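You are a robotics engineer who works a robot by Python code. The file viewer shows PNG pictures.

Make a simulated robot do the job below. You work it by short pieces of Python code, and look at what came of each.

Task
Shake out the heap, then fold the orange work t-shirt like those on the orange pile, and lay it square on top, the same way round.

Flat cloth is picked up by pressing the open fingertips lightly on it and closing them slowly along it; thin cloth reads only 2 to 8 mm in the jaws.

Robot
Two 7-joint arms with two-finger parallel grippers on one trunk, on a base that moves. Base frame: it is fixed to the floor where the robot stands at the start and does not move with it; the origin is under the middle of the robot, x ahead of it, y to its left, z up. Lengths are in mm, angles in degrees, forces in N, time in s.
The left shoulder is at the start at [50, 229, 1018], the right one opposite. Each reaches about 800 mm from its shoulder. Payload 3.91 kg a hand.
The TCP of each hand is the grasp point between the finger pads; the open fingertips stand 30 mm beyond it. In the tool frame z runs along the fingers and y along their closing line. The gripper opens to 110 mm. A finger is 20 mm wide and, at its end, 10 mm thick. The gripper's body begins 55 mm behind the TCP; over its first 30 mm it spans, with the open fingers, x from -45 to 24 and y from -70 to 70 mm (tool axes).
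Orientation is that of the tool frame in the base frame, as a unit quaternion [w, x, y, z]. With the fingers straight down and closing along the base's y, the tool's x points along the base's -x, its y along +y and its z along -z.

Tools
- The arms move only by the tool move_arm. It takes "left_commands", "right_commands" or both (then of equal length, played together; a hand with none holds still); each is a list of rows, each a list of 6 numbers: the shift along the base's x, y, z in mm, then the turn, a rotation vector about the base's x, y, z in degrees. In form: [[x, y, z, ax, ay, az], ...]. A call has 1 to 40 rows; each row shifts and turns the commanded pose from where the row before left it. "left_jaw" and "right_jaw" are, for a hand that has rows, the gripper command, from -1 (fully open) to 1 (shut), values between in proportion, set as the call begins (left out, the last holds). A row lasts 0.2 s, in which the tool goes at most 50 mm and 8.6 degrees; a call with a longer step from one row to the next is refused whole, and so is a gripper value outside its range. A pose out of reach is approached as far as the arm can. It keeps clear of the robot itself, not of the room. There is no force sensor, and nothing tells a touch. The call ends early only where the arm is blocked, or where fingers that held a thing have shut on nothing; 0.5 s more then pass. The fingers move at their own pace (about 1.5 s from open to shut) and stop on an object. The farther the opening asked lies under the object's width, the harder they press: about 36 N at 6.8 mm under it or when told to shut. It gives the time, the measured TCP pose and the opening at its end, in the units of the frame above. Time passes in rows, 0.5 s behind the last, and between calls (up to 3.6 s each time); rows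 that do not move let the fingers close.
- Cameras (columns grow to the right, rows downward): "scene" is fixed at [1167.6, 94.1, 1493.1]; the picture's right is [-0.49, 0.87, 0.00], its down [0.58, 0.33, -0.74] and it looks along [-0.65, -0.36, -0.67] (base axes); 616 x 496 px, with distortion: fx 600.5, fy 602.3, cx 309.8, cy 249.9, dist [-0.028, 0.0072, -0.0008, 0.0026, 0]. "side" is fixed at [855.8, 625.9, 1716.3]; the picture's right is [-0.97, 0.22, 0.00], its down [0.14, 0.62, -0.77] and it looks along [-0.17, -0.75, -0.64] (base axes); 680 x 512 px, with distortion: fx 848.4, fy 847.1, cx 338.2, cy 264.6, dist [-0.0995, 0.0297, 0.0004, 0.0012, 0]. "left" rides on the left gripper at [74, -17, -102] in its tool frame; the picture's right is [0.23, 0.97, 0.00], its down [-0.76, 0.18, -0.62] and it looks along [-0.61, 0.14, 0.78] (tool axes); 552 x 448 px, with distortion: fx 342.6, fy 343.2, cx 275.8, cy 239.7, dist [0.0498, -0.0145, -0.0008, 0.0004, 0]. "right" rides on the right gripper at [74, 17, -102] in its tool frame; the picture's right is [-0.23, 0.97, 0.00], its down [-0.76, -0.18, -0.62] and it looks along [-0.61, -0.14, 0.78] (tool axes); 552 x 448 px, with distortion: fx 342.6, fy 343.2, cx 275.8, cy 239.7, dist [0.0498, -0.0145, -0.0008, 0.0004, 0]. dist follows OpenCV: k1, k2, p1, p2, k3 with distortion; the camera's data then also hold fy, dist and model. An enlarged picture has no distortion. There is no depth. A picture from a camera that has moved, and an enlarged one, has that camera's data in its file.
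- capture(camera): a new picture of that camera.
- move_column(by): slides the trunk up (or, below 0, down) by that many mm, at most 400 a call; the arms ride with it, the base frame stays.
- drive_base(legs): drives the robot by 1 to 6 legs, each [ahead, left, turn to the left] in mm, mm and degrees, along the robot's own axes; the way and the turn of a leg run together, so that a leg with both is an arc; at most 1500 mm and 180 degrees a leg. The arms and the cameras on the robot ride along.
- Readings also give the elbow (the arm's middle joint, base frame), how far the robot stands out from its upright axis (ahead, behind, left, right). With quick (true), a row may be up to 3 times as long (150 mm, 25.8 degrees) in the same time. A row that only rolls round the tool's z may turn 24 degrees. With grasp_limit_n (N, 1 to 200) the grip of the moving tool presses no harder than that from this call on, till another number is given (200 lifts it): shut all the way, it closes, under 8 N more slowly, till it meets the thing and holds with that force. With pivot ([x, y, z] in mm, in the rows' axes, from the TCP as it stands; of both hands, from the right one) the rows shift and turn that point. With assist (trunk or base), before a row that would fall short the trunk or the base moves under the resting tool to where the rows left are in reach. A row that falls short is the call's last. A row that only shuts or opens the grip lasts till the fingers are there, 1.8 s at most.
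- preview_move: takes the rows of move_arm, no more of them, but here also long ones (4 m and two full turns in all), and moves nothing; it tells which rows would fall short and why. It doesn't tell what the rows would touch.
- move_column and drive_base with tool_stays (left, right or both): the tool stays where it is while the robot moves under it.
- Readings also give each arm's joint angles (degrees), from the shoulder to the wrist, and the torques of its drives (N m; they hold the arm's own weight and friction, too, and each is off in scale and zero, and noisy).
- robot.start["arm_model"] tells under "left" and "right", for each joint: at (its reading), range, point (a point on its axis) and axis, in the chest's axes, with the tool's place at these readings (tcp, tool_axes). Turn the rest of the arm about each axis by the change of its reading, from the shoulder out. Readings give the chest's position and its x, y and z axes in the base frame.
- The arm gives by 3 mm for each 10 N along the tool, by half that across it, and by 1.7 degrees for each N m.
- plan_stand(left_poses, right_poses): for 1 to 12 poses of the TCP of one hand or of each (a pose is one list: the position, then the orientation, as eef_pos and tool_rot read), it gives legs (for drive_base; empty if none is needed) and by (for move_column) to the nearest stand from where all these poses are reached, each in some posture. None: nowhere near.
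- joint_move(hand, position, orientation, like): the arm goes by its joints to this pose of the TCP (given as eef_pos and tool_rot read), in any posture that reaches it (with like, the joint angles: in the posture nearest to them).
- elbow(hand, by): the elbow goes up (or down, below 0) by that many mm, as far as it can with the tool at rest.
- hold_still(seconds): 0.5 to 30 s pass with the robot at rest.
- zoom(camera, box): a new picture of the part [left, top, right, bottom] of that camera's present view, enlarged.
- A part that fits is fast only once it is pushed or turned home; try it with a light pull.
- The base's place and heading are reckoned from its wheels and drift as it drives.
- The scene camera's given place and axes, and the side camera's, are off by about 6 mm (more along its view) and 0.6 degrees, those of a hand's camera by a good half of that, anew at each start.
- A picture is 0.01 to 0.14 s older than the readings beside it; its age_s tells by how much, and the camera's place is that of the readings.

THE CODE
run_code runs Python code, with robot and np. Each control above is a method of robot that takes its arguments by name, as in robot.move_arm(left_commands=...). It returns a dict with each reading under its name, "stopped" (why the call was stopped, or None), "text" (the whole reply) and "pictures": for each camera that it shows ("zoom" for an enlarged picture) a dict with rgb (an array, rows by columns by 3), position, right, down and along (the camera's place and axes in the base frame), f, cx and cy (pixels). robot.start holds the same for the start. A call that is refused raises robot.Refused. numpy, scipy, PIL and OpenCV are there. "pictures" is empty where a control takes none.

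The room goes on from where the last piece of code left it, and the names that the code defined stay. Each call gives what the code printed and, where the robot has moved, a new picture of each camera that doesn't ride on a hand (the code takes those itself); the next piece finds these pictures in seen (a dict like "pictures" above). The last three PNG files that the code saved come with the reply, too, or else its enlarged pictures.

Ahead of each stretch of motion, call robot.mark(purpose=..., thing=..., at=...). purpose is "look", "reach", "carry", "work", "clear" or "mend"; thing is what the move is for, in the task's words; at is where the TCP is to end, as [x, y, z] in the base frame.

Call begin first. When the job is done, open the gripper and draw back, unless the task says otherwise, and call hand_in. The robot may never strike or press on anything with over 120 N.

Request:
begin()

```text
The code runs in /workdir/runs/start0.
time: 0.0
left_eef_pos: [451.9, 30.9, 1085.8]
left_tool_rot: [0.001, 0.003, 1.0, -0.004]
left_grip_width: 110.0
left_joint angles: [131.9, 11.9, -104.7, 72.3, -49.5, 97.9, -122.3]
left_joint torques: [14.24, 1.67, 6.69, -4.98, 0.08, 0.11, -0.16]
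left_elbow: [282.2, 274.0, 1220.1]
right_eef_pos: [409.6, -302.1, 1105.1]
right_tool_rot: [-0.005, 0.003, 1.0, -0.001]
right_grip_width: 110.0
right_joint angles: [-22.4, 135.5, 44.5, 89.6, -47.9, 101.2, -149.4]
right_joint torques: [9.06, 5.42, 4.82, -4.26, 0.02, 0.09, -0.05]
right_elbow: [151.0, -436.2, 1226.0]
trunk travel left (down, up): [-238.0, 265.0]
robot x, y, heading: [0.7, 0.3, 0.2]
stands out: [500.0, 300.0, 340.0, 510.0]
chest position: [-0.0, -0.2, 1018.0]
chest axes: [[1.0, 0.0, 0.0], [0.0, 1.0, 0.0], [0.0, 0.0, 1.0]]
at 0 s; pictures: scene, side
```

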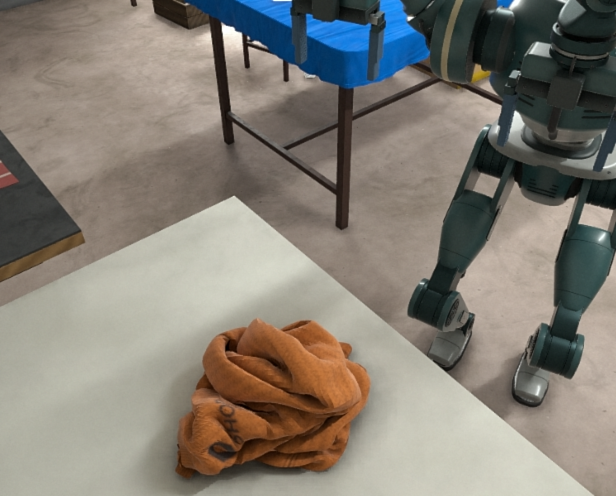

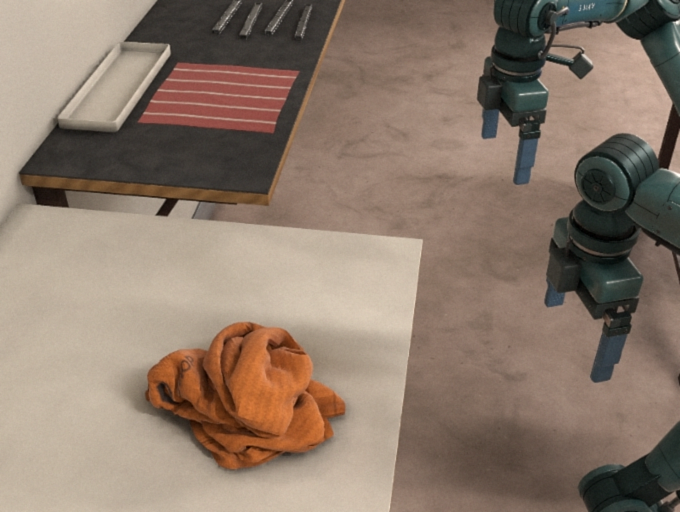

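```python
from PIL import Image
import json
print(robot.start.keys())
print(robot.start['arm_model'])
for c in ['left','right']:
    r=robot.capture(camera=c)
    p=r['pictures'][c]
    Image.fromarray(p['rgb']).save(f'{c}0.png')
    print({k:v for k,v in p.items() if k!='rgb'})
print({k:{kk:vv for kk,vv in v.items() if kk!='rgb'} for k,v in robot.start['pictures'].items()})
```

```text
dict_keys(['stopped', 'text', 'time', 'left_eef_pos', 'left_tool_rot', 'left_grip_width', 'left_joint angles', 'left_joint torques', 'left_elbow', 'right_eef_pos', 'right_tool_rot', 'right_grip_width', 'right_joint angles', 'right_joint torques', 'right_elbow', 'trunk travel left (down, up)', 'robot x, y, heading', 'stands out', 'chest position', 'chest axes', 'pictures', 'arm_model'])
{'left': {'at': [131.89, 11.94, -104.75, 72.28, -49.54, 97.95, -122.32], 'range': [[-66.0, 170.0], [-23.0, 147.0], [-147.0, 147.0], [2.0, 144.0], [-164.0, 164.0], [-115.0, 115.0], [-172.0, 172.0]], 'point': [[50.0, 164.6, 0.0], [50.0, 229.0, 0.0], [117.7, 248.2, 60.7], [282.2, 274.2, 201.4], [344.6, 203.4, 228.1], [451.7, 32.4, 257.8], [451.8, 32.0, 202.8]], 'axis': [[0.0, -1.0, 0.0], [-0.6676, 0.0, 0.7445], [-0.7284, -0.2069, -0.6532], [0.6064, 0.2491, -0.7551], [-0.5254, 0.8383, -0.1455], [0.8476, 0.5306, -0.0035], [-0.0008, 0.008, 1.0]], 'slides': [False, False, False, False, False, False, False], 'tcp': [451.9, 30.9, 67.8], 'tool_axes': [[-1.0, 0.0047, -0.0009], [0.0047, 1.0, -0.008], [0.0008, -0.008, -1.0]]}, 'right': {'at': [-22.45, 135.48, 44.55, 89.64, -47.86, 101.23, -149.39], 'range': [[-66.0, 170.0], [-23.0, 147.0], [-147.0, 147.0], [2.0, 144.0], [-164.0, 164.0], [-115.0, 115.0], [-172.0, 172.0]], 'point': [[50.0, -164.6, 0.0], [50.0, -229.0, 0.0], [75.3, -294.2, 61.3], [151.3, -436.4, 207.9], [238.1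, -402.9, 239.0], [411.1, -301.7, 277.1], [410.7, -301.9, 222.1]], 'axis': [[0.0, -1.0, 0.0], [-0.9242, 0.0, 0.3818], [0.2722, -0.7012, 0.6589], [-0.4576, 0.5081, 0.7297], [0.8482, 0.4958, 0.1866], [-0.5049, 0.8632, 0.0018], [-0.008, -0.0026, -1.0]], 'slides': [False, False, False, False, False, False, False], 'tcp': [409.6, -302.2, 87.1], 'tool_axes': [[-1.0, 0.0049, 0.008], [0.0049, 1.0, -0.0026], [-0.008, -0.0026, -1.0]]}}
{'position': array([ 377.7,   14.1, 1187.7]), 'right': array([-0.222,  0.975, -0.008]), 'down': array([0.7623, 0.1787, 0.622 ]), 'along': array([ 0.6079,  0.132 , -0.7829]), 'f': 342.6, 'cx': 275.8, 'cy': 239.7, 'fy': 343.2, 'dist': array([ 0.0498, -0.0145, -0.0008,  0.0004,  0.    ]), 'model': 'radial', 'age_s': 0.051}
{'position': array([ 335.5, -284.6, 1207.5]), 'right': array([ 0.2328,  0.9725, -0.0047]), 'down': array([ 0.7659, -0.1804,  0.6172]), 'along': array([ 0.5994, -0.1473, -0.7868]), 'f': 342.6, 'cx': 275.8, 'cy': 239.7, 'fy': 343.2, 'dist': array([ 0.0498, -0.0145, -0.0008,  0.0004,  0.    ]), 'model': 'radial', 'age_s': 0.029}
{'scene': {'position': array([1167.6,   94.1, 1493.1]), 'right': array([-0.4908,  0.8713,  0.    ]), 'down': array([ 0.5834,  0.3287, -0.7427]), 'along': array([-0.6471, -0.3645, -0.6696]), 'f': 600.5, 'cx': 309.8, 'cy': 249.9, 'fy': 602.3, 'dist': array([-0.028 ,  0.0072, -0.0008,  0.0026,  0.    ]), 'model': 'radial', 'age_s': 0.096}, 'right': {'position': array([ 335.5, -284.6, 1207.5]), 'right': array([ 0.2328,  0.9725, -0.0047]), 'down': array([ 0.7659, -0.1804,  0.6172]), 'along': array([ 0.5994, -0.1473, -0.7868]), 'f': 342.6, 'cx': 275.8, 'cy': 239.7, 'fy': 343.2, 'dist': array([ 0.0498, -0.0145, -0.0008,  0.0004,  0.    ]), 'model': 'radial', 'age_s': 0.029}, 'left': {'position': array([ 377.7,   14.1,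 1187.7]), 'right': array([-0.222,  0.975, -0.008]), 'down': array([0.7623, 0.1787, 0.622 ]), 'along': array([ 0.6079,  0.132 , -0.7829]), 'f': 342.6, 'cx': 275.8, 'cy': 239.7, 'fy': 343.2, 'dist': array([ 0.0498, -0.0145, -0.0008,  0.0004,  0.    ]), 'model': 'radial', 'age_s': 0.051}, 'side': {'position': array([ 855.8,  625.9, 1716.3]), 'right': array([-0.9746,  0.2241,  0.    ]), 'down': array([ 0.1427,  0.6205, -0.7712]), 'along': array([-0.1728, -0.7515, -0.6366]), 'f': 848.4, 'cx': 338.2, 'cy': 264.6, 'fy': 847.1, 'dist': array([-0.0995,  0.0297,  0.0004,  0.0012,  0.    ]), 'model': 'radial', 'age_s': 0.072}}
at 0 s; pictures: left0.png, right0.png
```

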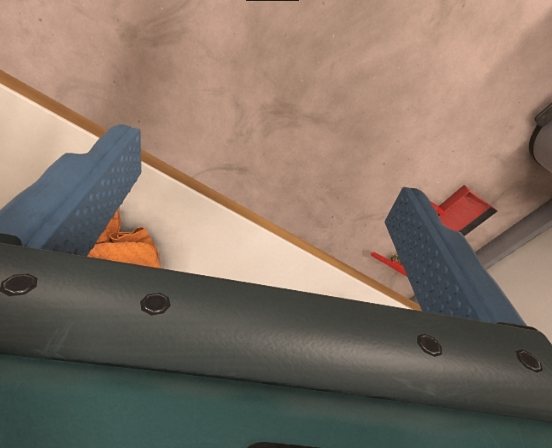

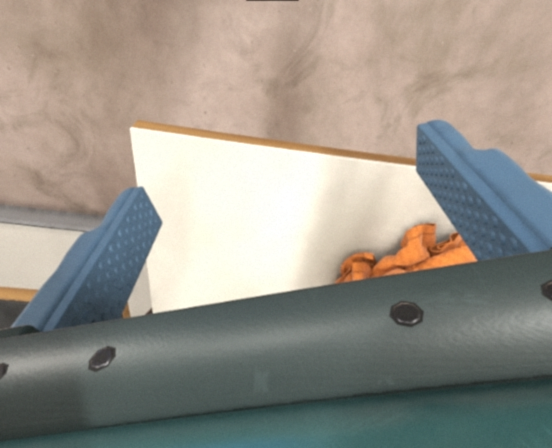

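```python
import cv2
from scipy.spatial.transform import Rotation as R
def K(p): return np.array([[p['f'],0,p['cx']],[0,p.get('fy',p['f']),p['cy']],[0,0,1.]])
def D(p): return np.array(p['dist'],float) if 'dist' in p and p['dist'] is not None else np.zeros(5)
def ray(p,uv):
    n=cv2.undistortPoints(np.array([[uv]],float),K(p),D(p))[0,0]
    d=n[0]*np.array(p['right'])+n[1]*np.array(p['down'])+np.array(p['along'])
    return np.array(p['position'],float),d/np.linalg.norm(d)
def onz(p,uv,z):
    o,d=ray(p,uv); return o+d*(z-o[2])/d[2]
def tri(*obs):
    A=np.zeros((3,3));b=np.zeros(3);rs=[]
    for p,uv in obs:
        o,d=ray(p,uv);M=np.eye(3)-np.outer(d,d);A+=M;b+=M@o;rs.append((o,M))
    x=np.linalg.solve(A,b)
    return x,[round(float(np.linalg.norm(M@(x-o))),1) for o,M in rs]
def proj(p,X):
    X=np.atleast_2d(np.array(X,float))-np.array(p['position'])
    C=np.stack([X@np.array(p['right']),X@np.array(p['down']),X@np.array(p['along'])],1)
    return cv2.projectPoints(C,np.zeros(3),np.zeros(3),K(p),D(p))[0][:,0]
P=robot.start['pictures']
print(tri((P['scene'],(235,196)),(P['side'],(422,239))))
print(tri((P['scene'],(235,196)),(P['side'],(422,239)),(P['right'],(131,127))))
for cam,box in [('scene',[140,280,420,496]),('side',[110,290,380,490])]:
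    r=robot.zoom(camera=cam,box=box)
    Image.fromarray(r['pictures']['zoom']['rgb']).save(f'z_{cam}.png')
    print({k:v for k,v in r['pictures']['zoom'].items() if k!='rgb'}, r['pictures']['zoom']['rgb'].shape)
```

```text
(array([ 456.7482836 , -465.85026171,  821.31400979]), [0.0, 0.0])
(array([ 442.50215116, -484.41963889,  804.60675246]), [5.8, 7.0, 4.0])
{'position': array([1167.6,   94.1, 1493.1]), 'right': array([-0.4908,  0.8713,  0.    ]), 'down': array([ 0.5834,  0.3287, -0.7427]), 'along': array([-0.6471, -0.3645, -0.6696]), 'f': 1310.8, 'cx': 374.7, 'cy': -52.9, 'age_s': 0.096} (500, 616, 3)
{'position': array([ 855.8,  625.9, 1716.3]), 'right': array([-0.9746,  0.2241,  0.    ]), 'down': array([ 0.1427,  0.6205, -0.7712]), 'along': array([-0.1728, -0.7515, -0.6366]), 'f': 2107.6, 'cx': 575.5, 'cy': -59.4, 'age_s': 0.072} (513, 680, 3)
at 0 s; pictures: z_scene.png, z_side.png
```

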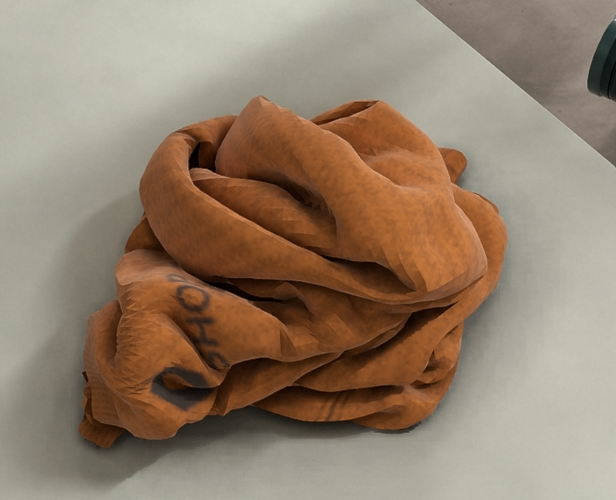

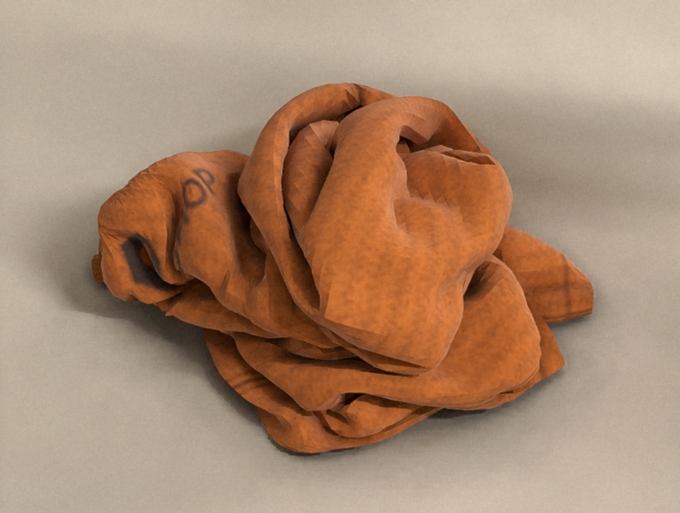

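```python
for z in (790,805,820):
    print('z',z)
    print(' scene', [onz(P['scene'],uv,z)[:2].round().tolist() for uv in [(235,196),(400,332),(590,495),(0,308)]])
    print(' side', [onz(P['side'],uv,z)[:2].round().tolist() for uv in [(422,239),(405,380),(390,511),(22,205),(0,228)]])
    print(' right', [onz(P['right'],uv,z)[:2].round().tolist() for uv in [(131,127),(415,166),(551,183),(152,312)]])
    print(' left', [onz(P['left'],uv,z)[:2].round().tolist() for uv in [(0,84),(140,162),(410,308)]])
    print(' heap', [onz(P['side'],uv,z)[:2].round().tolist() for uv in [(345,412),(228,469),(148,395)]])
    print(' heap', [onz(P['scene'],uv,z)[:2].round().tolist() for uv in [(352,348),(325,470),(185,478)]])
```

```text
z 790
 scene [[424.0, -492.0], [583.0, -78.0], [707.0, 224.0], [851.0, -652.0]]
 side [[443.0, -504.0], [568.0, -185.0], [651.0, 29.0], [1152.0, -777.0], [1188.0, -711.0]]
 right [[443.0, -494.0], [576.0, -157.0], [645.0, 17.0], [766.0, -624.0]]
 left [[547.0, -254.0], [605.0, -112.0], [781.0, 341.0]]
 heap [[669.0, -145.0], [844.0, -82.0], [941.0, -239.0]]
 heap [[646.0, -128.0], [835.0, -72.0], [930.0, -217.0]]
z 805
 scene [[440.0, -479.0], [595.0, -74.0], [717.0, 221.0], [858.0, -636.0]]
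 side [[449.0, -486.0], [573.0, -171.0], [654.0, 39.0], [1147.0, -754.0], [1183.0, -689.0]]
 right [[439.0, -487.0], [568.0, -161.0], [634.0, 6.0], [750.0, -612.0]]
 left [[540.0, -244.0], [596.0, -107.0], [766.0, 329.0]]
 heap [[672.0, -132.0], [844.0, -71.0], [940.0, -225.0]]
 heap [[657.0, -123.0], [842.0, -68.0], [935.0, -211.0]]
z 820
 scene [[455.0, -467.0], [608.0, -71.0], [727.0, 218.0], [865.0, -620.0]]
 side [[456.0, -467.0], [578.0, -158.0], [658.0, 49.0], [1142.0, -732.0], [1177.0, -668.0]]
 right [[435.0, -479.0], [559.0, -166.0], [622.0, -5.0], [735.0, -600.0]]
 left [[534.0, -234.0], [587.0, -102.0], [750.0, 317.0]]
 heap [[675.0, -120.0], [844.0, -59.0], [938.0, -211.0]]
 heap [[668.0, -118.0], [850.0, -65.0], [940.0, -204.0]]
at 0 s; pictures: none, as the robot has not moved
```

```python
S=dict(robot.start)
def upd(r):
    for k,v in r.items():
        if k not in('pictures','text'): S[k]=v
    if r.get('stopped'): print('STOPPED:',r['stopped'])
    return r
def rot(h):
    q=S[h+'_tool_rot']; return R.from_quat([q[1],q[2],q[3],q[0]])
def pos(h): return np.array(S[h+'_eef_pos'],float)
def quat(r):
    q=r.as_quat(); return [float(q[3]),float(q[0]),float(q[1]),float(q[2])]
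DOWN=R.from_matrix([[-1,0,0],[0,1,0],[0,0,-1]])
def ori(yaw=0,pitch=0,roll=0):
    # pitch>0 tips the fingers forward(along heading yaw); roll>0 tips them to the left
    return R.from_euler('z',yaw,degrees=True)*R.from_euler('x',roll,degrees=True)*R.from_euler('y',-pitch,degrees=True)*DOWN
def seg_n(p0,r0,p1,r1,v=45,w=8):
    return max(1,int(np.ceil(max(np.linalg.norm(np.array(p1)-p0)/v,np.degrees((r1*r0.inv()).magnitude())/w))))
def seg(p0,r0,p1,r1,n):
    d=(np.array(p1,float)-p0)/n; a=np.degrees((r1*r0.inv()).as_rotvec())/n
    return [list(map(float,np.r_[d,a])) for _ in range(n)]
def plan(L=None,Rr=None,v=45,w=8):
    out={};cur={h:(pos(h),rot(h)) for h in('left','right')}
    W={h:x for h,x in(('left',L),('right',Rr)) if x is not None}
    m=max(len(x) for x in W.values())
    for h in W: out[h]=[]
    for i in range(m):
        tg={}
        for h in W:
            t=W[h][i] if i<len(W[h]) and W[h][i] is not None else cur[h]
            tg[h]=(np.array(t[0],float),t[1] if t[1] is not None else cur[h][1])
        vv=v[i] if isinstance(v,(list,tuple)) else v
        n=max(seg_n(*cur[h],*tg[h],vv,w) for h in W)
        for h in W:
            out[h]+=seg(*cur[h],*tg[h],n);cur[h]=tg[h]
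    return {h+'_commands':x for h,x in out.items()}
def status():
    for h in('left','right'):
        print(h,pos(h).round(1).tolist(),'z-axis',rot(h).as_matrix()[:,2].round(2).tolist(),'y-axis',rot(h).as_matrix()[:,1].round(2).tolist(),'grip',S[h+'_grip_width'],'q',S[h+'_joint angles'],'elb',S[h+'_elbow'])
    print('base',S['robot x, y, heading'],'chest',S['chest position'],'t',S['time'],'out',S['stands out'])
def go(L=None,Rr=None,v=45,w=8,**kw):
    c=plan(L,Rr,v,w); r=upd(robot.move_arm(**c,**kw)); return r
def prev(L=None,Rr=None,v=45,w=8):
    c=plan(L,Rr,v,w); print(robot.preview_move(**c)['text'])
def cap(c,name=None,flip=False):
    p=robot.capture(camera=c)['pictures'][c]
    if name: Image.fromarray(p['rgb']).save(name+'.png')
    return p
def zoom(c,box,name=None):
    p=robot.zoom(camera=c,box=[int(b) for b in box])['pictures']['zoom']
    if name: Image.fromarray(p['rgb']).save(name+'.png')
    return p
T=[([500,170,1260],ori(22,38))]
prev(L=T)
```

```text
every row is in reach
at 0 s; pictures: scene, side
```

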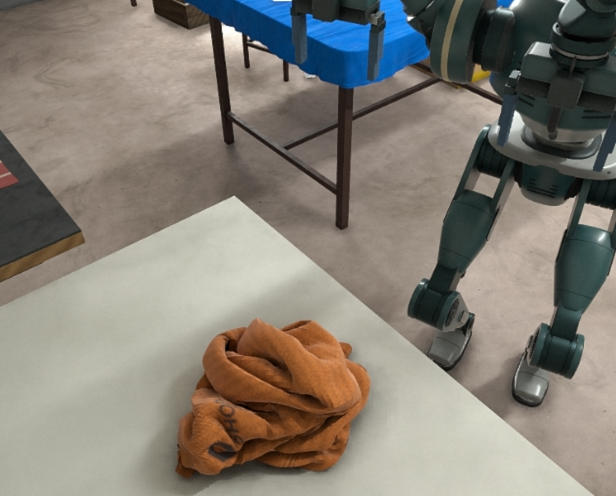

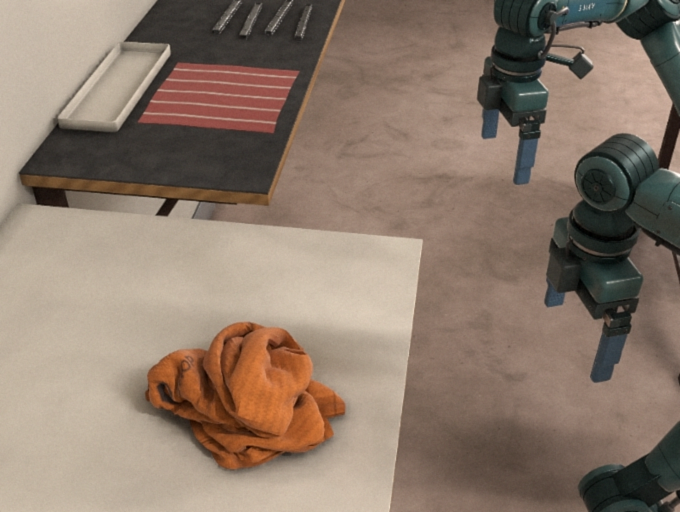

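```python
robot.mark(purpose='look',thing='orange pile',at=[500,170,1260])
go(L=T);status()
pl1=cap('left','left1')
```

```text
left [499.7, 170.3, 1260.3] z-axis [0.57, 0.23, -0.79] y-axis [-0.38, 0.93, -0.0] grip 110.0 q [150.7, 19.8, -111.4, 67.3, -73.6, 97.3, -119.9] elb [202.1, 317.1, 1274.1]
right [409.6, -302.1, 1105.1] z-axis [-0.01, -0.0, -1.0] y-axis [0.01, 1.0, -0.0] grip 110.0 q [-22.4, 135.5, 44.6, 89.6, -47.9, 101.2, -149.4] elb [151.0, -436.2, 1226.0]
base [0.7, 0.3, 0.2] chest [-0.0, -0.2, 1017.9] t 1.9 out [550.0, 300.0, 390.0, 510.0]
at 2 s; pictures: scene, side, left1.png
```

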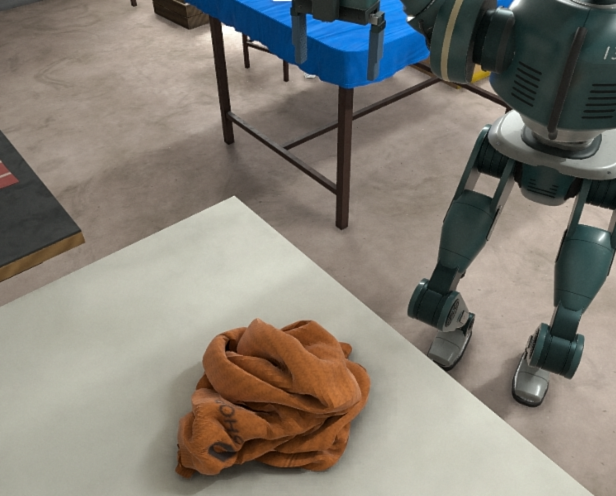

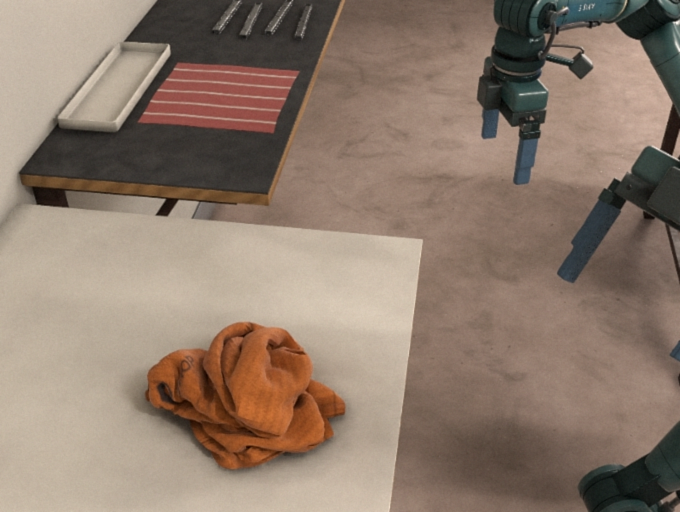

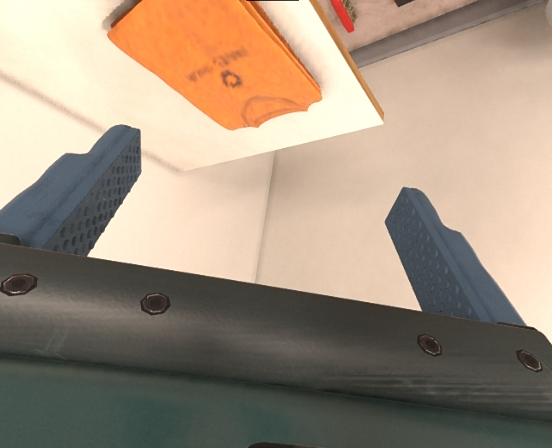

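```python
pz1=zoom('left',[90,0,340,160],'zpile')
from PIL import ImageDraw
TH=np.radians(-20.7); C0=np.array([445.,-485.])
NV=np.array([np.cos(TH),np.sin(TH)]);UV=np.array([-np.sin(TH),np.cos(TH)])
def W(n,u,z): # table frame -> base
    q=C0+n*NV+u*UV; return np.array([q[0],q[1],z])
def Tb(X): 
    X=np.array(X,float); return np.array([(X[:2]-C0)@NV,(X[:2]-C0)@UV,X[2]])
def top(p,z,n0,n1,u0,u1,s=1.0,name=None,grid=100):
    # top view as the robot sees it: up = into the table, left = +u
    ns=np.arange(n1,n0,-1/s);us=np.arange(u1,u0,-1/s)
    N,U=np.meshgrid(ns,us,indexing='ij')
    X=np.stack([C0[0]+N*NV[0]+U*UV[0],C0[1]+N*NV[1]+U*UV[1],np.full(N.shape,z)],-1).reshape(-1,3)
    dep=((X-np.array(p['position']))@np.array(p['along'])).reshape(N.shape)
    Xc=X-np.array(p['position'])
    x=(Xc@np.array(p['right']))/np.maximum(dep.ravel(),1e-3);y=(Xc@np.array(p['down']))/np.maximum(dep.ravel(),1e-3)
    k1,k2,p1,p2,k3=D(p);r2=x*x+y*y;f=1+k1*r2+k2*r2**2
    xd=x*f+2*p1*x*y+p2*(r2+2*x*x);yd=y*f+p1*(r2+2*y*y)+2*p2*x*y
    mx=(xd*p['f']+p['cx']).reshape(N.shape).astype(np.float32);my=(yd*p.get('fy',p['f'])+p['cy']).reshape(N.shape).astype(np.float32)
    bad=(dep<10)|(r2.reshape(N.shape)>2.0);mx[bad]=-9
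    im=Image.fromarray(cv2.remap(p['rgb'],mx,my,cv2.INTER_CUBIC))
    if grid:
        d=ImageDraw.Draw(im,'RGBA')
        for n in np.arange(np.ceil(n0/grid)*grid,n1,grid):
            y=(n1-n)*s;d.line([0,y,im.width,y],fill=(0,0,255,70));d.text((2,y+1),f'n{n:.0f}',fill=(0,0,200))
        for u in np.arange(np.ceil(u0/grid)*grid,u1,grid):
            x=(u1-u)*s;d.line([x,0,x,im.height],fill=(0,0,255,70));d.text((x+2,2),f'u{u:.0f}',fill=(0,0,200))
    if name: im.save(name+'.png')
    return im
top(pl1,805,-100,900,700,1900,0.8,'top1')
for uv in [(383,122),(312,0),(185,170),(0,75)]: print(Tb(onz(pl1,uv,805)).round())
```

```text
[  20. 1210.  805.]
[ 10. 872. 805.]
[ 729. 1200.  805.]
[764. 675. 805.]
at 2 s; pictures: zpile.png, top1.png
```

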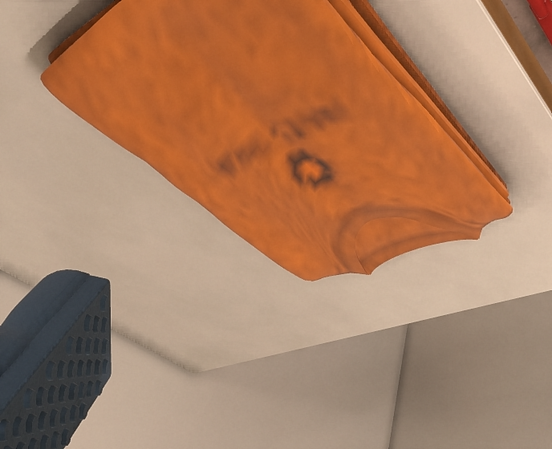

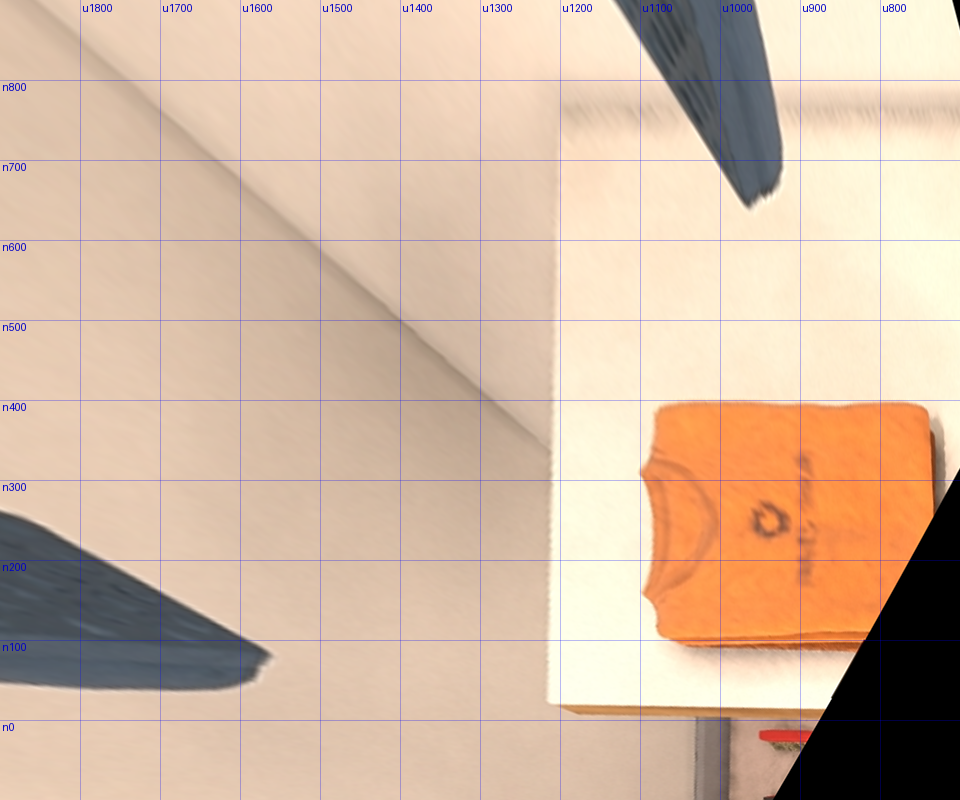

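```python
print('dustpan',[Tb(onz(P['left'],uv,0)).round().tolist() for uv in [(465,186),(497,210),(372,254)]])
print('bin',Tb(onz(P['left'],(532,145),0)).round(),Tb(onz(P['left'],(532,145),300)).round())
print('feet',[onz(P['scene'],uv,0).round().tolist() for uv in [(440,368),(528,407),(465,335),(540,375)]])
print('robot in table frame',Tb([0,0,0]))
a=zoom('scene',[160,380,280,490],'a');b=zoom('side',[135,335,255,435],'b');c=zoom('side',[255,355,365,475],'c')
```

```text
dustpan [[-76.0, 1418.0, 0.0], [-74.0, 1615.0, 0.0], [378.0, 1365.0, 0.0]]
bin [-308. 1473.    0.] [-290. 1213.  300.]
feet [[-2.0, -109.0, 0.0], [5.0, 161.0, 0.0], [-165.0, -85.0, 0.0], [-125.0, 164.0, 0.0]]
robot in table frame [-587.70789295  296.39404947    0.        ]
at 2 s; pictures: a.png, b.png, c.png
```

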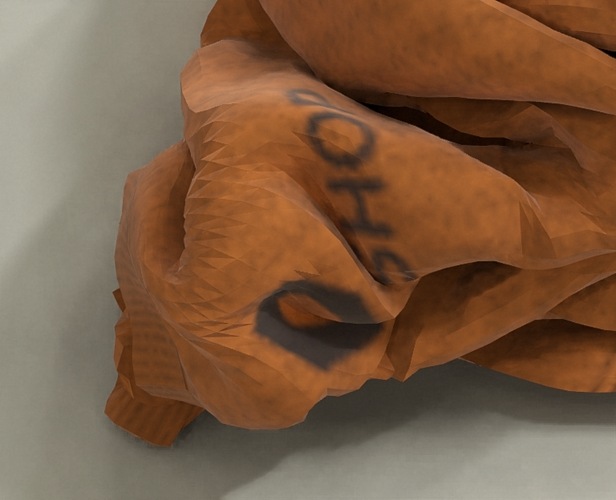

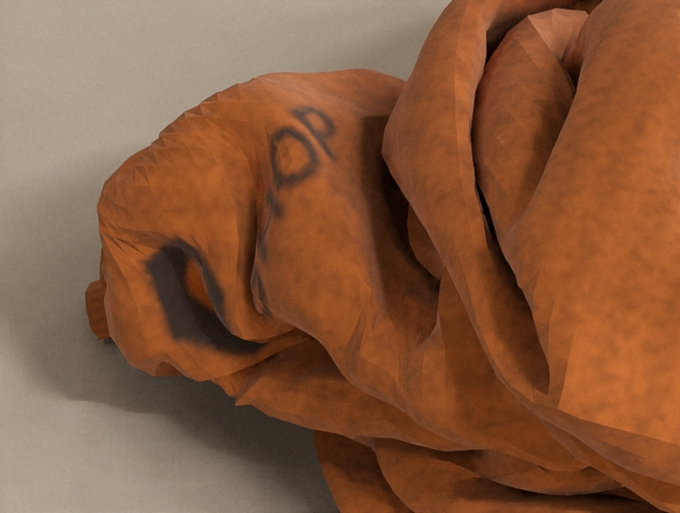

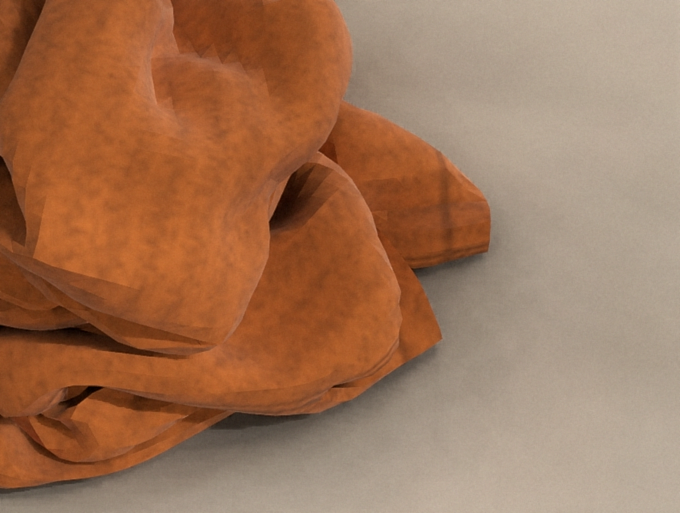

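```python
TH=np.radians(-21.5); C0=np.array([443.,-483.])
NV=np.array([np.cos(TH),np.sin(TH)]);UV=np.array([-np.sin(TH),np.cos(TH)])
def ony(p,uv,y):
    o,d=ray(p,uv); return o+d*(y-o[1])/d[1]
sc=seen['scene'];sd=seen['side']
zr=zoom('scene',[400,0,616,300],'a')
for uv in [(572,40),(562,105),(548,160),(545,185)]: print(uv,ony(sc,uv,0).round())
# collar tip, logo
print(Tb(tri((a,(112,408)),(b,(88,292)))[0]).round(), tri((a,(112,408)),(b,(88,292)))[1])
print('logo',Tb(tri((a,(305,305)),(b,(197,285)))[0]).round(), tri((a,(305,305)),(b,(197,285)))[1])
print('O',Tb(tri((a,(342,142)),(b,(292,157)))[0]).round(), tri((a,(342,142)),(b,(292,157)))[1])
```

```text
(572, 40) [ 142.    0. 1099.]
(562, 105) [-46.   0. 894.]
(548, 160) [-127.    0.  715.]
(545, 185) [-289.    0.  542.]
[364. 431. 824.] [1.9, 1.9]
logo [318. 460. 866.] [1.3, 1.3]
O [294. 445. 901.] [0.4, 0.4]
at 2 s; pictures: a.png
```

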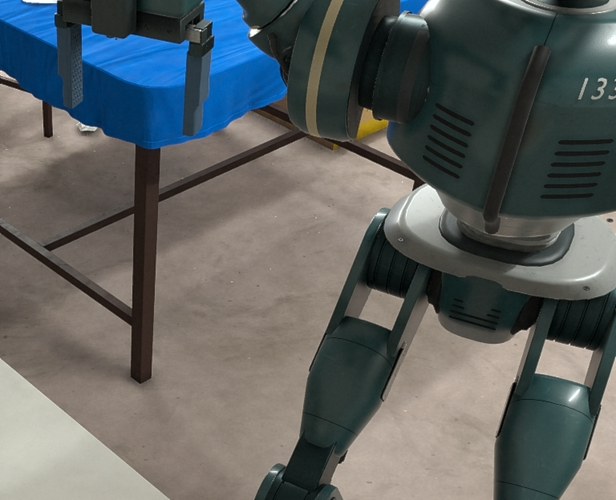

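```python
YAW=-21.5
def base(): return np.array(S['robot x, y, heading'],float)
def leg_to(xy,hd):
    b=base(); d=np.array(xy[:2])-b[:2]; th=hd-b[2]
    a=np.radians(b[2]+th/2); s=np.sinc(np.radians(th/2)/np.pi)
    v=np.array([[np.cos(a),np.sin(a)],[-np.sin(a),np.cos(a)]])@d/s
    return [float(v[0]),float(v[1]),float(th)]
tg=W(-270,340,0); leg=leg_to(tg,YAW); print(tg,leg)
robot.mark(purpose='reach',thing='orange work t-shirt',at=W(355,431,830).tolist())
upd(robot.drive_base(legs=[leg]));status();print(Tb([*base()[:2],0]))
pl2=cap('left','left2');pr2=cap('right','right2')
```

```text
[316.39767373 -67.70269567   0.        ] [324.7646709599117, -8.538463994419486, -21.7]
left [854.6, -100.8, 1259.9] z-axis [0.61, 0.0, -0.79] y-axis [-0.0, 1.0, -0.0] grip 110.0 q [150.6, 19.8, -111.4, 67.2, -73.6, 97.3, -120.0] elb [632.9, 145.9, 1274.0]
right [594.8, -505.2, 1105.1] z-axis [-0.01, -0.0, -1.0] y-axis [0.38, 0.93, -0.0] grip 110.0 q [-22.4, 135.5, 44.6, 89.6, -47.9, 101.2, -149.4] elb [304.9, -533.0, 1225.9]
base [327.3, -70.0, -21.8] chest [327.4, -72.0, 1017.9] t 4.3 out [550.0, 300.0, 390.0, 510.0]
[-259.01431925  341.85826364    0.        ]
at 4 s; pictures: scene, side, left2.png, right2.png
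```

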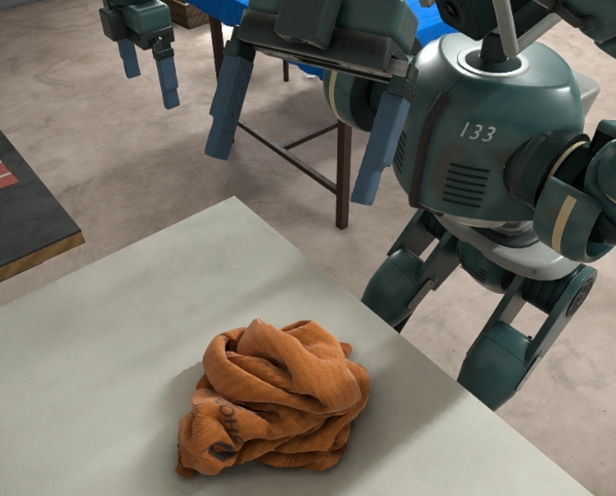

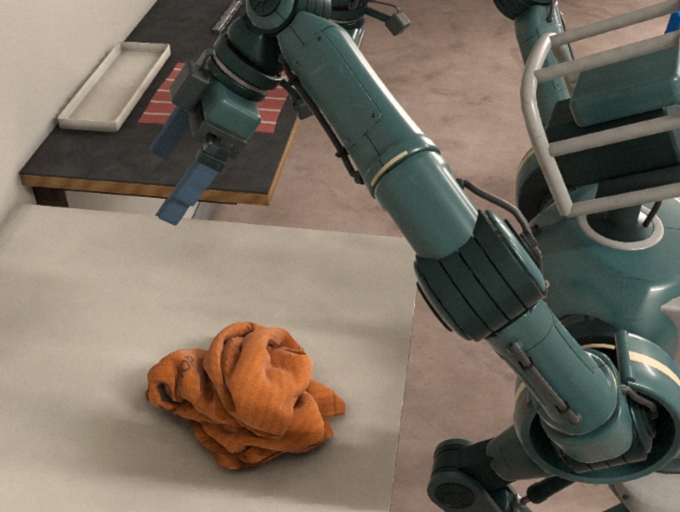

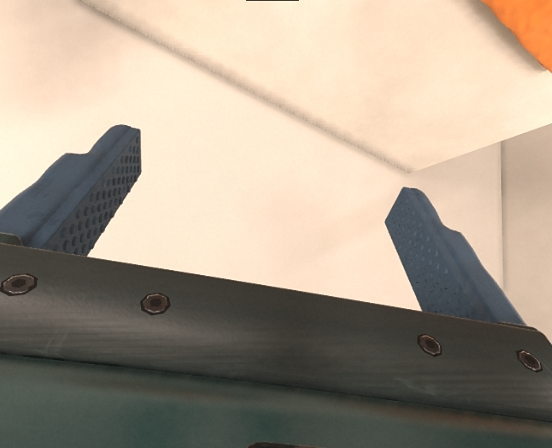

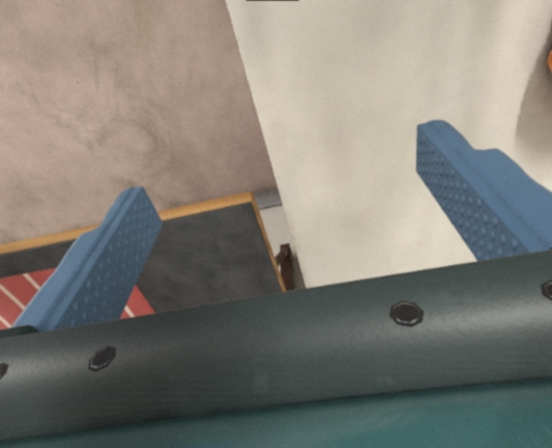

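```python
def tips(h,st=None):
    st=st or S
    q=st[h+'_tool_rot'];M=R.from_quat([q[1],q[2],q[3],q[0]]).as_matrix();p=np.array(st[h+'_eef_pos']);w=st[h+'_grip_width']/2
    return [p+M@np.array([sx*10,sy*(w+t),30]) for sy in(-1,1) for sx in(-1,1) for t in (0,10)]
def overlay(p,pts,name,col=(255,255,0),s=1):
    im=Image.fromarray(p['rgb']).resize((p['rgb'].shape[1]*s,p['rgb'].shape[0]*s),Image.LANCZOS);d=ImageDraw.Draw(im)
    for u,v in proj(p,pts):
        u=(u+.5)*s-.5;v=(v+.5)*s-.5
        d.ellipse([u-1.5,v-1.5,u+1.5,v+1.5],fill=col)
    im.save(name+'.png')
z1=zoom('scene',[100,20,420,230]);overlay(z1,tips('left')+tips('right'),'a',s=2)
z2=zoom('side',[120,100,260,240]);overlay(z2,tips('left')+tips('right'),'b')
overlay(P['side'],tips('left',robot.start)+tips('right',robot.start),'c',s=2)
print('far-left corner',Tb(tri((pl1,(185,170)),(pl2,(411,172)))[0]))
```

```text
far-left corner [ 777.89530623 1253.6924972   775.91126115]
at 4 s; pictures: a.png, b.png, c.png
```

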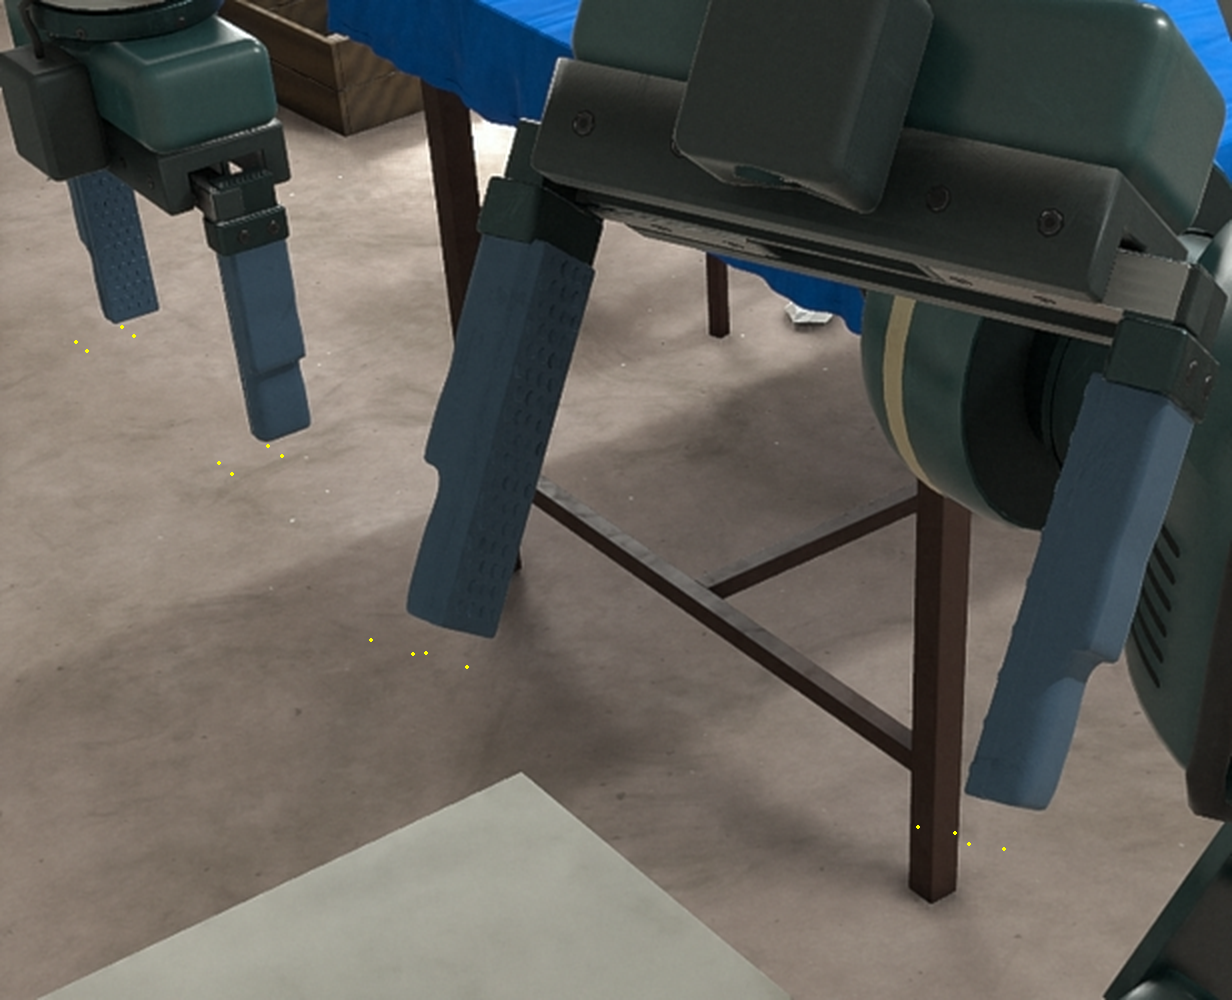

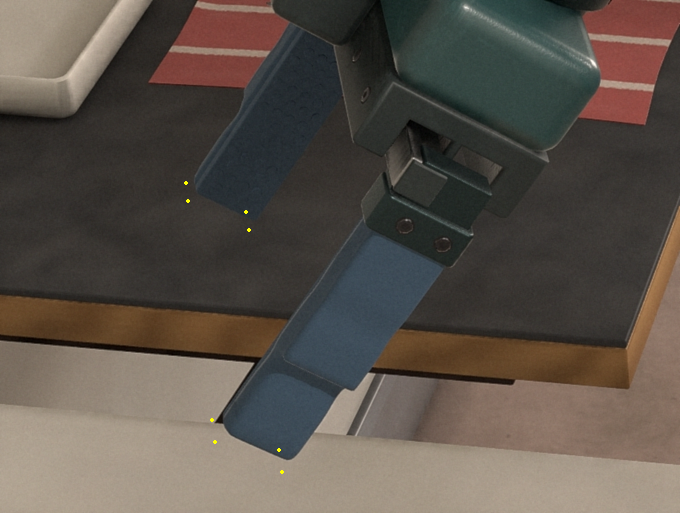

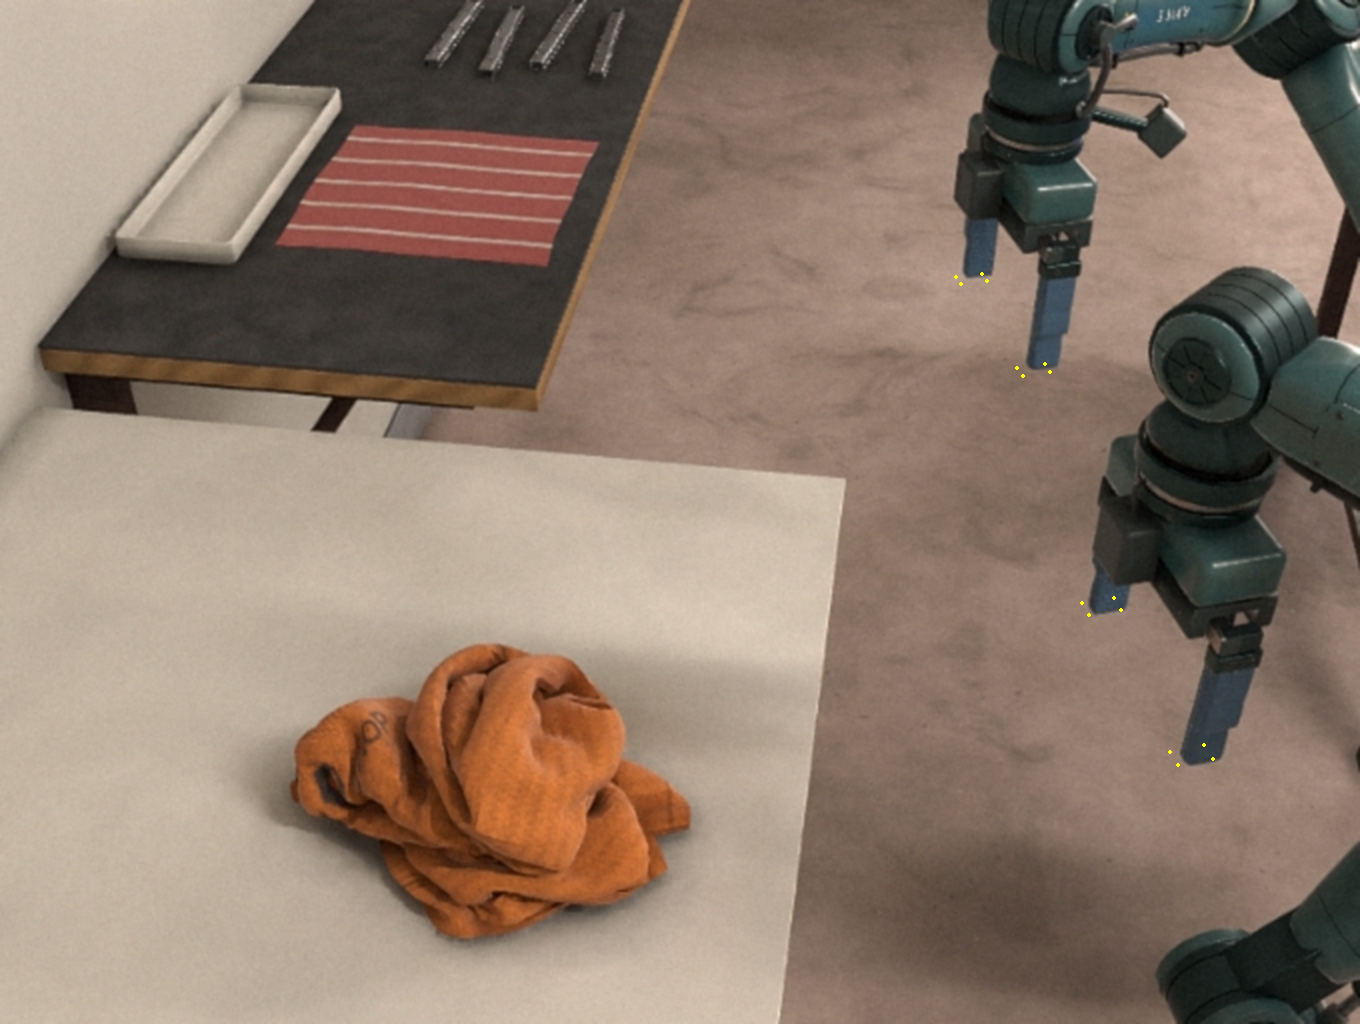

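```python
from scipy.optimize import least_squares
def tipc(h,sy,st=None):
    st=st or S
    q=st[h+'_tool_rot'];M=R.from_quat([q[1],q[2],q[3],q[0]]).as_matrix();p=np.array(st[h+'_eef_pos']);w=st[h+'_grip_width']/2
    return p+M@np.array([0,sy*(w+5),30])
def corr(p,x):
    q=dict(p);M=R.from_rotvec(np.radians(x[3:6]))
    q['position']=np.array(p['position'])+x[:3]
    for k in('right','down','along'): q[k]=M.apply(np.array(p[k]))
    return q
st0=robot.start
OBS=[('scene',z1,(226,311),tipc('left',-1)),('scene',z1,(504,401),tipc('left',1)),('scene',z1,(65.5,156.5),tipc('right',-1)),('scene',z1,(140.5,215),tipc('right',1)),
('side',z2,(226,197),tipc('left',-1)),('side',z2,(258,436),tipc('left',1)),
('side',P['side'],(489.3,135.8),tipc('right',-1,st0)),('side',P['side'],(521.8,181.8),tipc('right',1,st0)),('side',P['side'],(553.8,303.2),tipc('left',-1,st0)),('side',P['side'],(600.8,378.2),tipc('left',1,st0)),
('scene',P['scene'],(301,61),tipc('right',-1,st0)),('scene',P['scene'],(374,78),tipc('right',1,st0))]
# table edge pixels (found to sub-pixel by gradient)
def edge_pts(p,a,b,n=12,w=4):
    g=cv2.GaussianBlur(p['rgb'].astype(np.float32).sum(2),(0,0),0.8);a=np.array(a,float);b=np.array(b,float);t=(b-a)/np.linalg.norm(b-a);nn=np.array([-t[1],t[0]]);out=[]
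    for s in np.linspace(0.06,0.94,n):
        c=a+(b-a)*s;ss=np.arange(-w,w+.01,.1);xy=c+ss[:,None]*nn
        v=cv2.remap(g,xy[:,0].astype(np.float32)[None],xy[:,1].astype(np.float32)[None],cv2.INTER_CUBIC)[0]
        d=np.abs(v[10:]-v[:-10]);out.append(c+nn*ss[5+int(np.argmax(d))])
    return out
E_near=[('scene',P['scene'],edge_pts(P['scene'],(235,196),(400,332))),('scene',P['scene'],edge_pts(P['scene'],(480,400),(590,494))),('side',P['side'],edge_pts(P['side'],(422,239),(390,511)))]
E_right=[('scene',P['scene'],edge_pts(P['scene'],(235,196),(30,294))),('side',P['side'],edge_pts(P['side'],(422,239),(230,222)))]
E_near+=[('r',P['right'],edge_pts(P['right'],(131,127),(415,166),w=2.5)),('l',P['left'],edge_pts(P['left'],(145,165),(400,303),w=3))]
E_right+=[('r',P['right'],edge_pts(P['right'],(131,127),(137,185),n=4,w=3)),('r',pr2,edge_pts(pr2,(226,5),(283,205),w=4))]
E_near+=[('l',pl1,edge_pts(pl1,(383,122),(312,2),w=2.5))]
def res(x):
    X={'scene':x[:6],'side':x[6:12],'r':np.r_[0,0,0,0,0,0.],'l':np.zeros(6)};zt,cx,cy,th=x[12:16];r=[]
    nv=np.array([np.cos(np.radians(th)),np.sin(np.radians(th))]);uv_=np.array([-nv[1],nv[0]])
    for c,p,uv,Xw in OBS:
        o,d=ray(corr(p,X[c]),uv);r+=list(np.cross(d,Xw-o)/3.5)
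    for EE,ax in((E_near,nv),(E_right,uv_)):
        for c,p,pts in EE:
            q=corr(p,X[c]);sg=(1.5 if c in('scene','side') else 5)*np.sqrt(len(pts)/3)
            r+=[(onz(q,uv,zt)[:2]-[cx,cy])@ax/sg for uv in pts]
    for ua,ub in [((305,305),(197,285)),((342,142),(292,157))]:
        r+=[tri((corr(a,X['scene']),ua),(corr(b,X['side']),ub))[1][0]/3*0]
    r+=list(x[0:3]/6)+list(x[3:6]/.45)+list(x[6:9]/6)+list(x[9:12]/.45)
    return np.array(r)
sol=least_squares(res,np.r_[np.zeros(12),805,443,-483,-21.5])
print(sol.x.round(2),sol.cost, np.sqrt(np.diag(np.linalg.inv(sol.jac.T@sol.jac))).round(2))
CX={'scene':sol.x[:6],'side':sol.x[6:12]}
print(res(sol.x)[:36].reshape(-1,3).round(1))
```

```text
[ 2.9200e+00 -4.7200e+00 -4.7400e+00 -3.9000e-01 -7.2000e-01  7.0000e-02
  1.6500e+00 -4.0200e+00 -2.0400e+00  1.9000e-01  2.0000e-02  8.0000e-02
  7.9390e+02  4.4879e+02 -4.9340e+02 -2.1460e+01] 11.286009914752444 [3.92 3.49 3.66 0.17 0.2  0.18 3.86 4.14 3.9  0.16 0.2  0.2  2.17 1.72
 2.05 0.17]
[[ 0.1  0.3 -0.5]
 [ 0.   0.3 -0.2]
 [ 0.2 -0.2  0. ]
 [ 0.2 -0.4  0.2]
 [-0.1 -0.   0.1]
 [ 0.1 -0.1  0.2]
 [ 0.4 -0.4  0.3]
 [ 0.2 -0.6  0.7]
 [-0.5  0.2  0.1]
 [-0.6 -0.1  0.5]
 [ 0.   0.  -0.1]
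 [-0.5 -0.3  1.1]]
at 4 s; pictures: none, as the robot has not moved
```

```python
ZT=794.; C0=np.array([448.8,-493.4]);TH=np.radians(-21.46);YAW=-21.46
NV=np.array([np.cos(TH),np.sin(TH)]);UV=np.array([-np.sin(TH),np.cos(TH)])
def cap(c,name=None):
    p=robot.capture(camera=c)['pictures'][c]
    if name: Image.fromarray(p['rgb']).save(name+'.png')
    return corr(p,CX[c]) if c in CX else p
def zoom(c,box,name=None):
    p=robot.zoom(camera=c,box=[int(b) for b in box])['pictures']['zoom']
    if name: Image.fromarray(p['rgb']).save(name+'.png')
    return corr(p,CX[c]) if c in CX else p
ac,bc=corr(a,CX['scene']),corr(b,CX['side'])
for nm,ua,ub in [('collar',(112,408),(88,292)),('logo',(305,305),(197,285)),('O',(342,142),(292,157))]:
    x,e=tri((ac,ua),(bc,ub));print(nm,Tb(x).round(),e)
def O(yaw=0,pitch=0,roll=0): return ori(YAW+yaw,pitch,roll)
def status():
    for h in('left','right'):
        M=R.from_euler('z',-YAW,degrees=True).as_matrix()@rot(h).as_matrix()
        print(h,'nuz',Tb(pos(h)).round(1).tolist(),'z',M[:,2].round(2).tolist(),'y',M[:,1].round(2).tolist(),'grip',S[h+'_grip_width'],'q',S[h+'_joint angles'],'elb',Tb(S[h+'_elbow']).round().tolist())
    print('base nu',Tb([*base()[:2],0])[:2].round(1),'yaw',round(base()[2]-YAW,1),'chest z',S['chest position'][2],'t',S['time'],'out',S['stands out'])
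status()
for yaw in(90,-90,0):
    print(yaw);prev(L=[(W(350,440,1000),O(yaw)),(W(350,440,835),O(yaw))])
```

```text
collar [367. 422. 799.] [1.3, 1.3]
logo [319. 454. 844.] [0.6, 0.6]
O [294. 439. 880.] [1.1, 1.1]
left nuz [234.0, 513.8, 1259.9] z [0.57, 0.23, -0.79] y [-0.37, 0.93, -0.0] grip 110.0 q [150.6, 19.8, -111.4, 67.2, -73.6, 97.3, -120.0] elb [-63.0, 662.0, 1274.0]
right nuz [140.2, 42.4, 1105.1] z [-0.01, -0.0, -1.0] y [0.01, 1.0, -0.0] grip 110.0 q [-22.4, 135.5, 44.6, 89.6, -47.9, 101.2, -149.4] elb [-119.0, -90.0, 1226.0]
base nu [-268.   349.6] yaw -0.3 chest z 1017.9 t 4.3 out [550.0, 300.0, 390.0, 510.0]
90
every row is in reach
-90
left hand would fall short: row 8, 9, 10, 11, 12, 13, 14, 15 (row 8: joint 7 at its end (1 is at the shoulder); short by 6.0 mm and 2.0 degrees; another posture of the arm reaches the last pose; with assist the robot looks for a place from which the rows are in reach)
0
every row is in reach
at 4 s; pictures: scene, side
```

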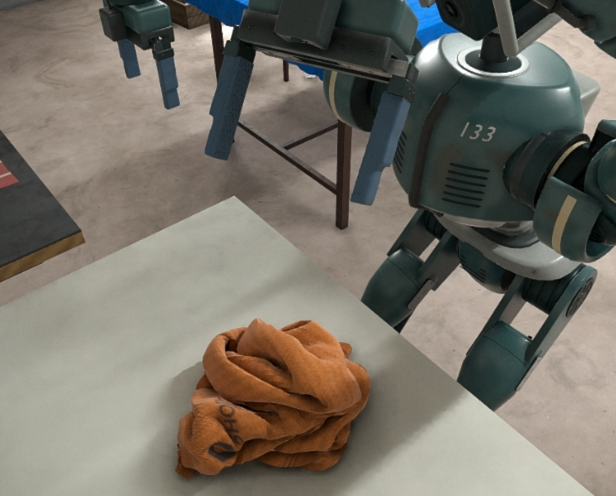

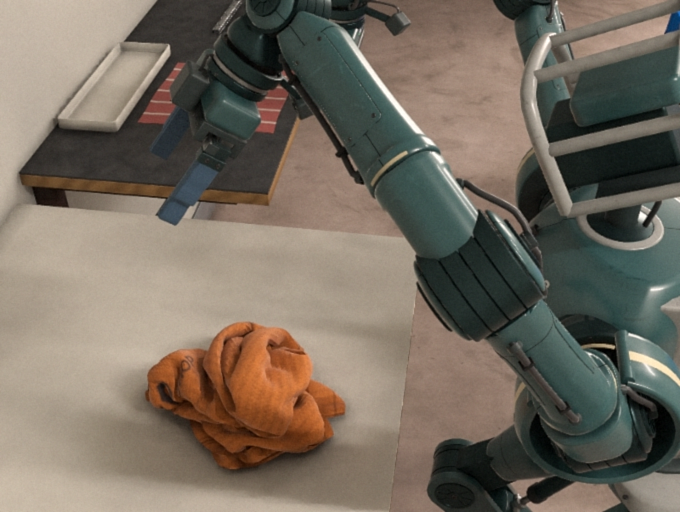

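```python
robot.mark(purpose='reach',thing='collar of the orange t-shirt',at=W(350,430,830).tolist())
go(L=[(W(350,430,990),O(90))]);status()
pl3=cap('left','left3')
top(pl3,830,150,500,280,600,2.5,'top3',grid=50)
```

```text
left nuz [349.1, 430.6, 989.3] z [0.0, -0.0, -1.0] y [-1.0, -0.01, -0.0] grip 110.0 q [111.4, -3.0, -116.7, 24.0, -56.4, 98.9, -64.6] elb [76.0, 540.0, 1122.0]
right nuz [140.2, 42.5, 1105.5] z [-0.01, -0.0, -1.0] y [0.01, 1.0, -0.0] grip 110.0 q [-22.4, 135.5, 44.6, 89.6, -47.8, 101.3, -149.4] elb [-119.0, -90.0, 1226.0]
base nu [-267.4  349.6] yaw -0.3 chest z 1017.7 t 6.8 out [680.0, 300.0, 300.0, 510.0]
at 7 s; pictures: scene, side, left3.png, top3.png
```

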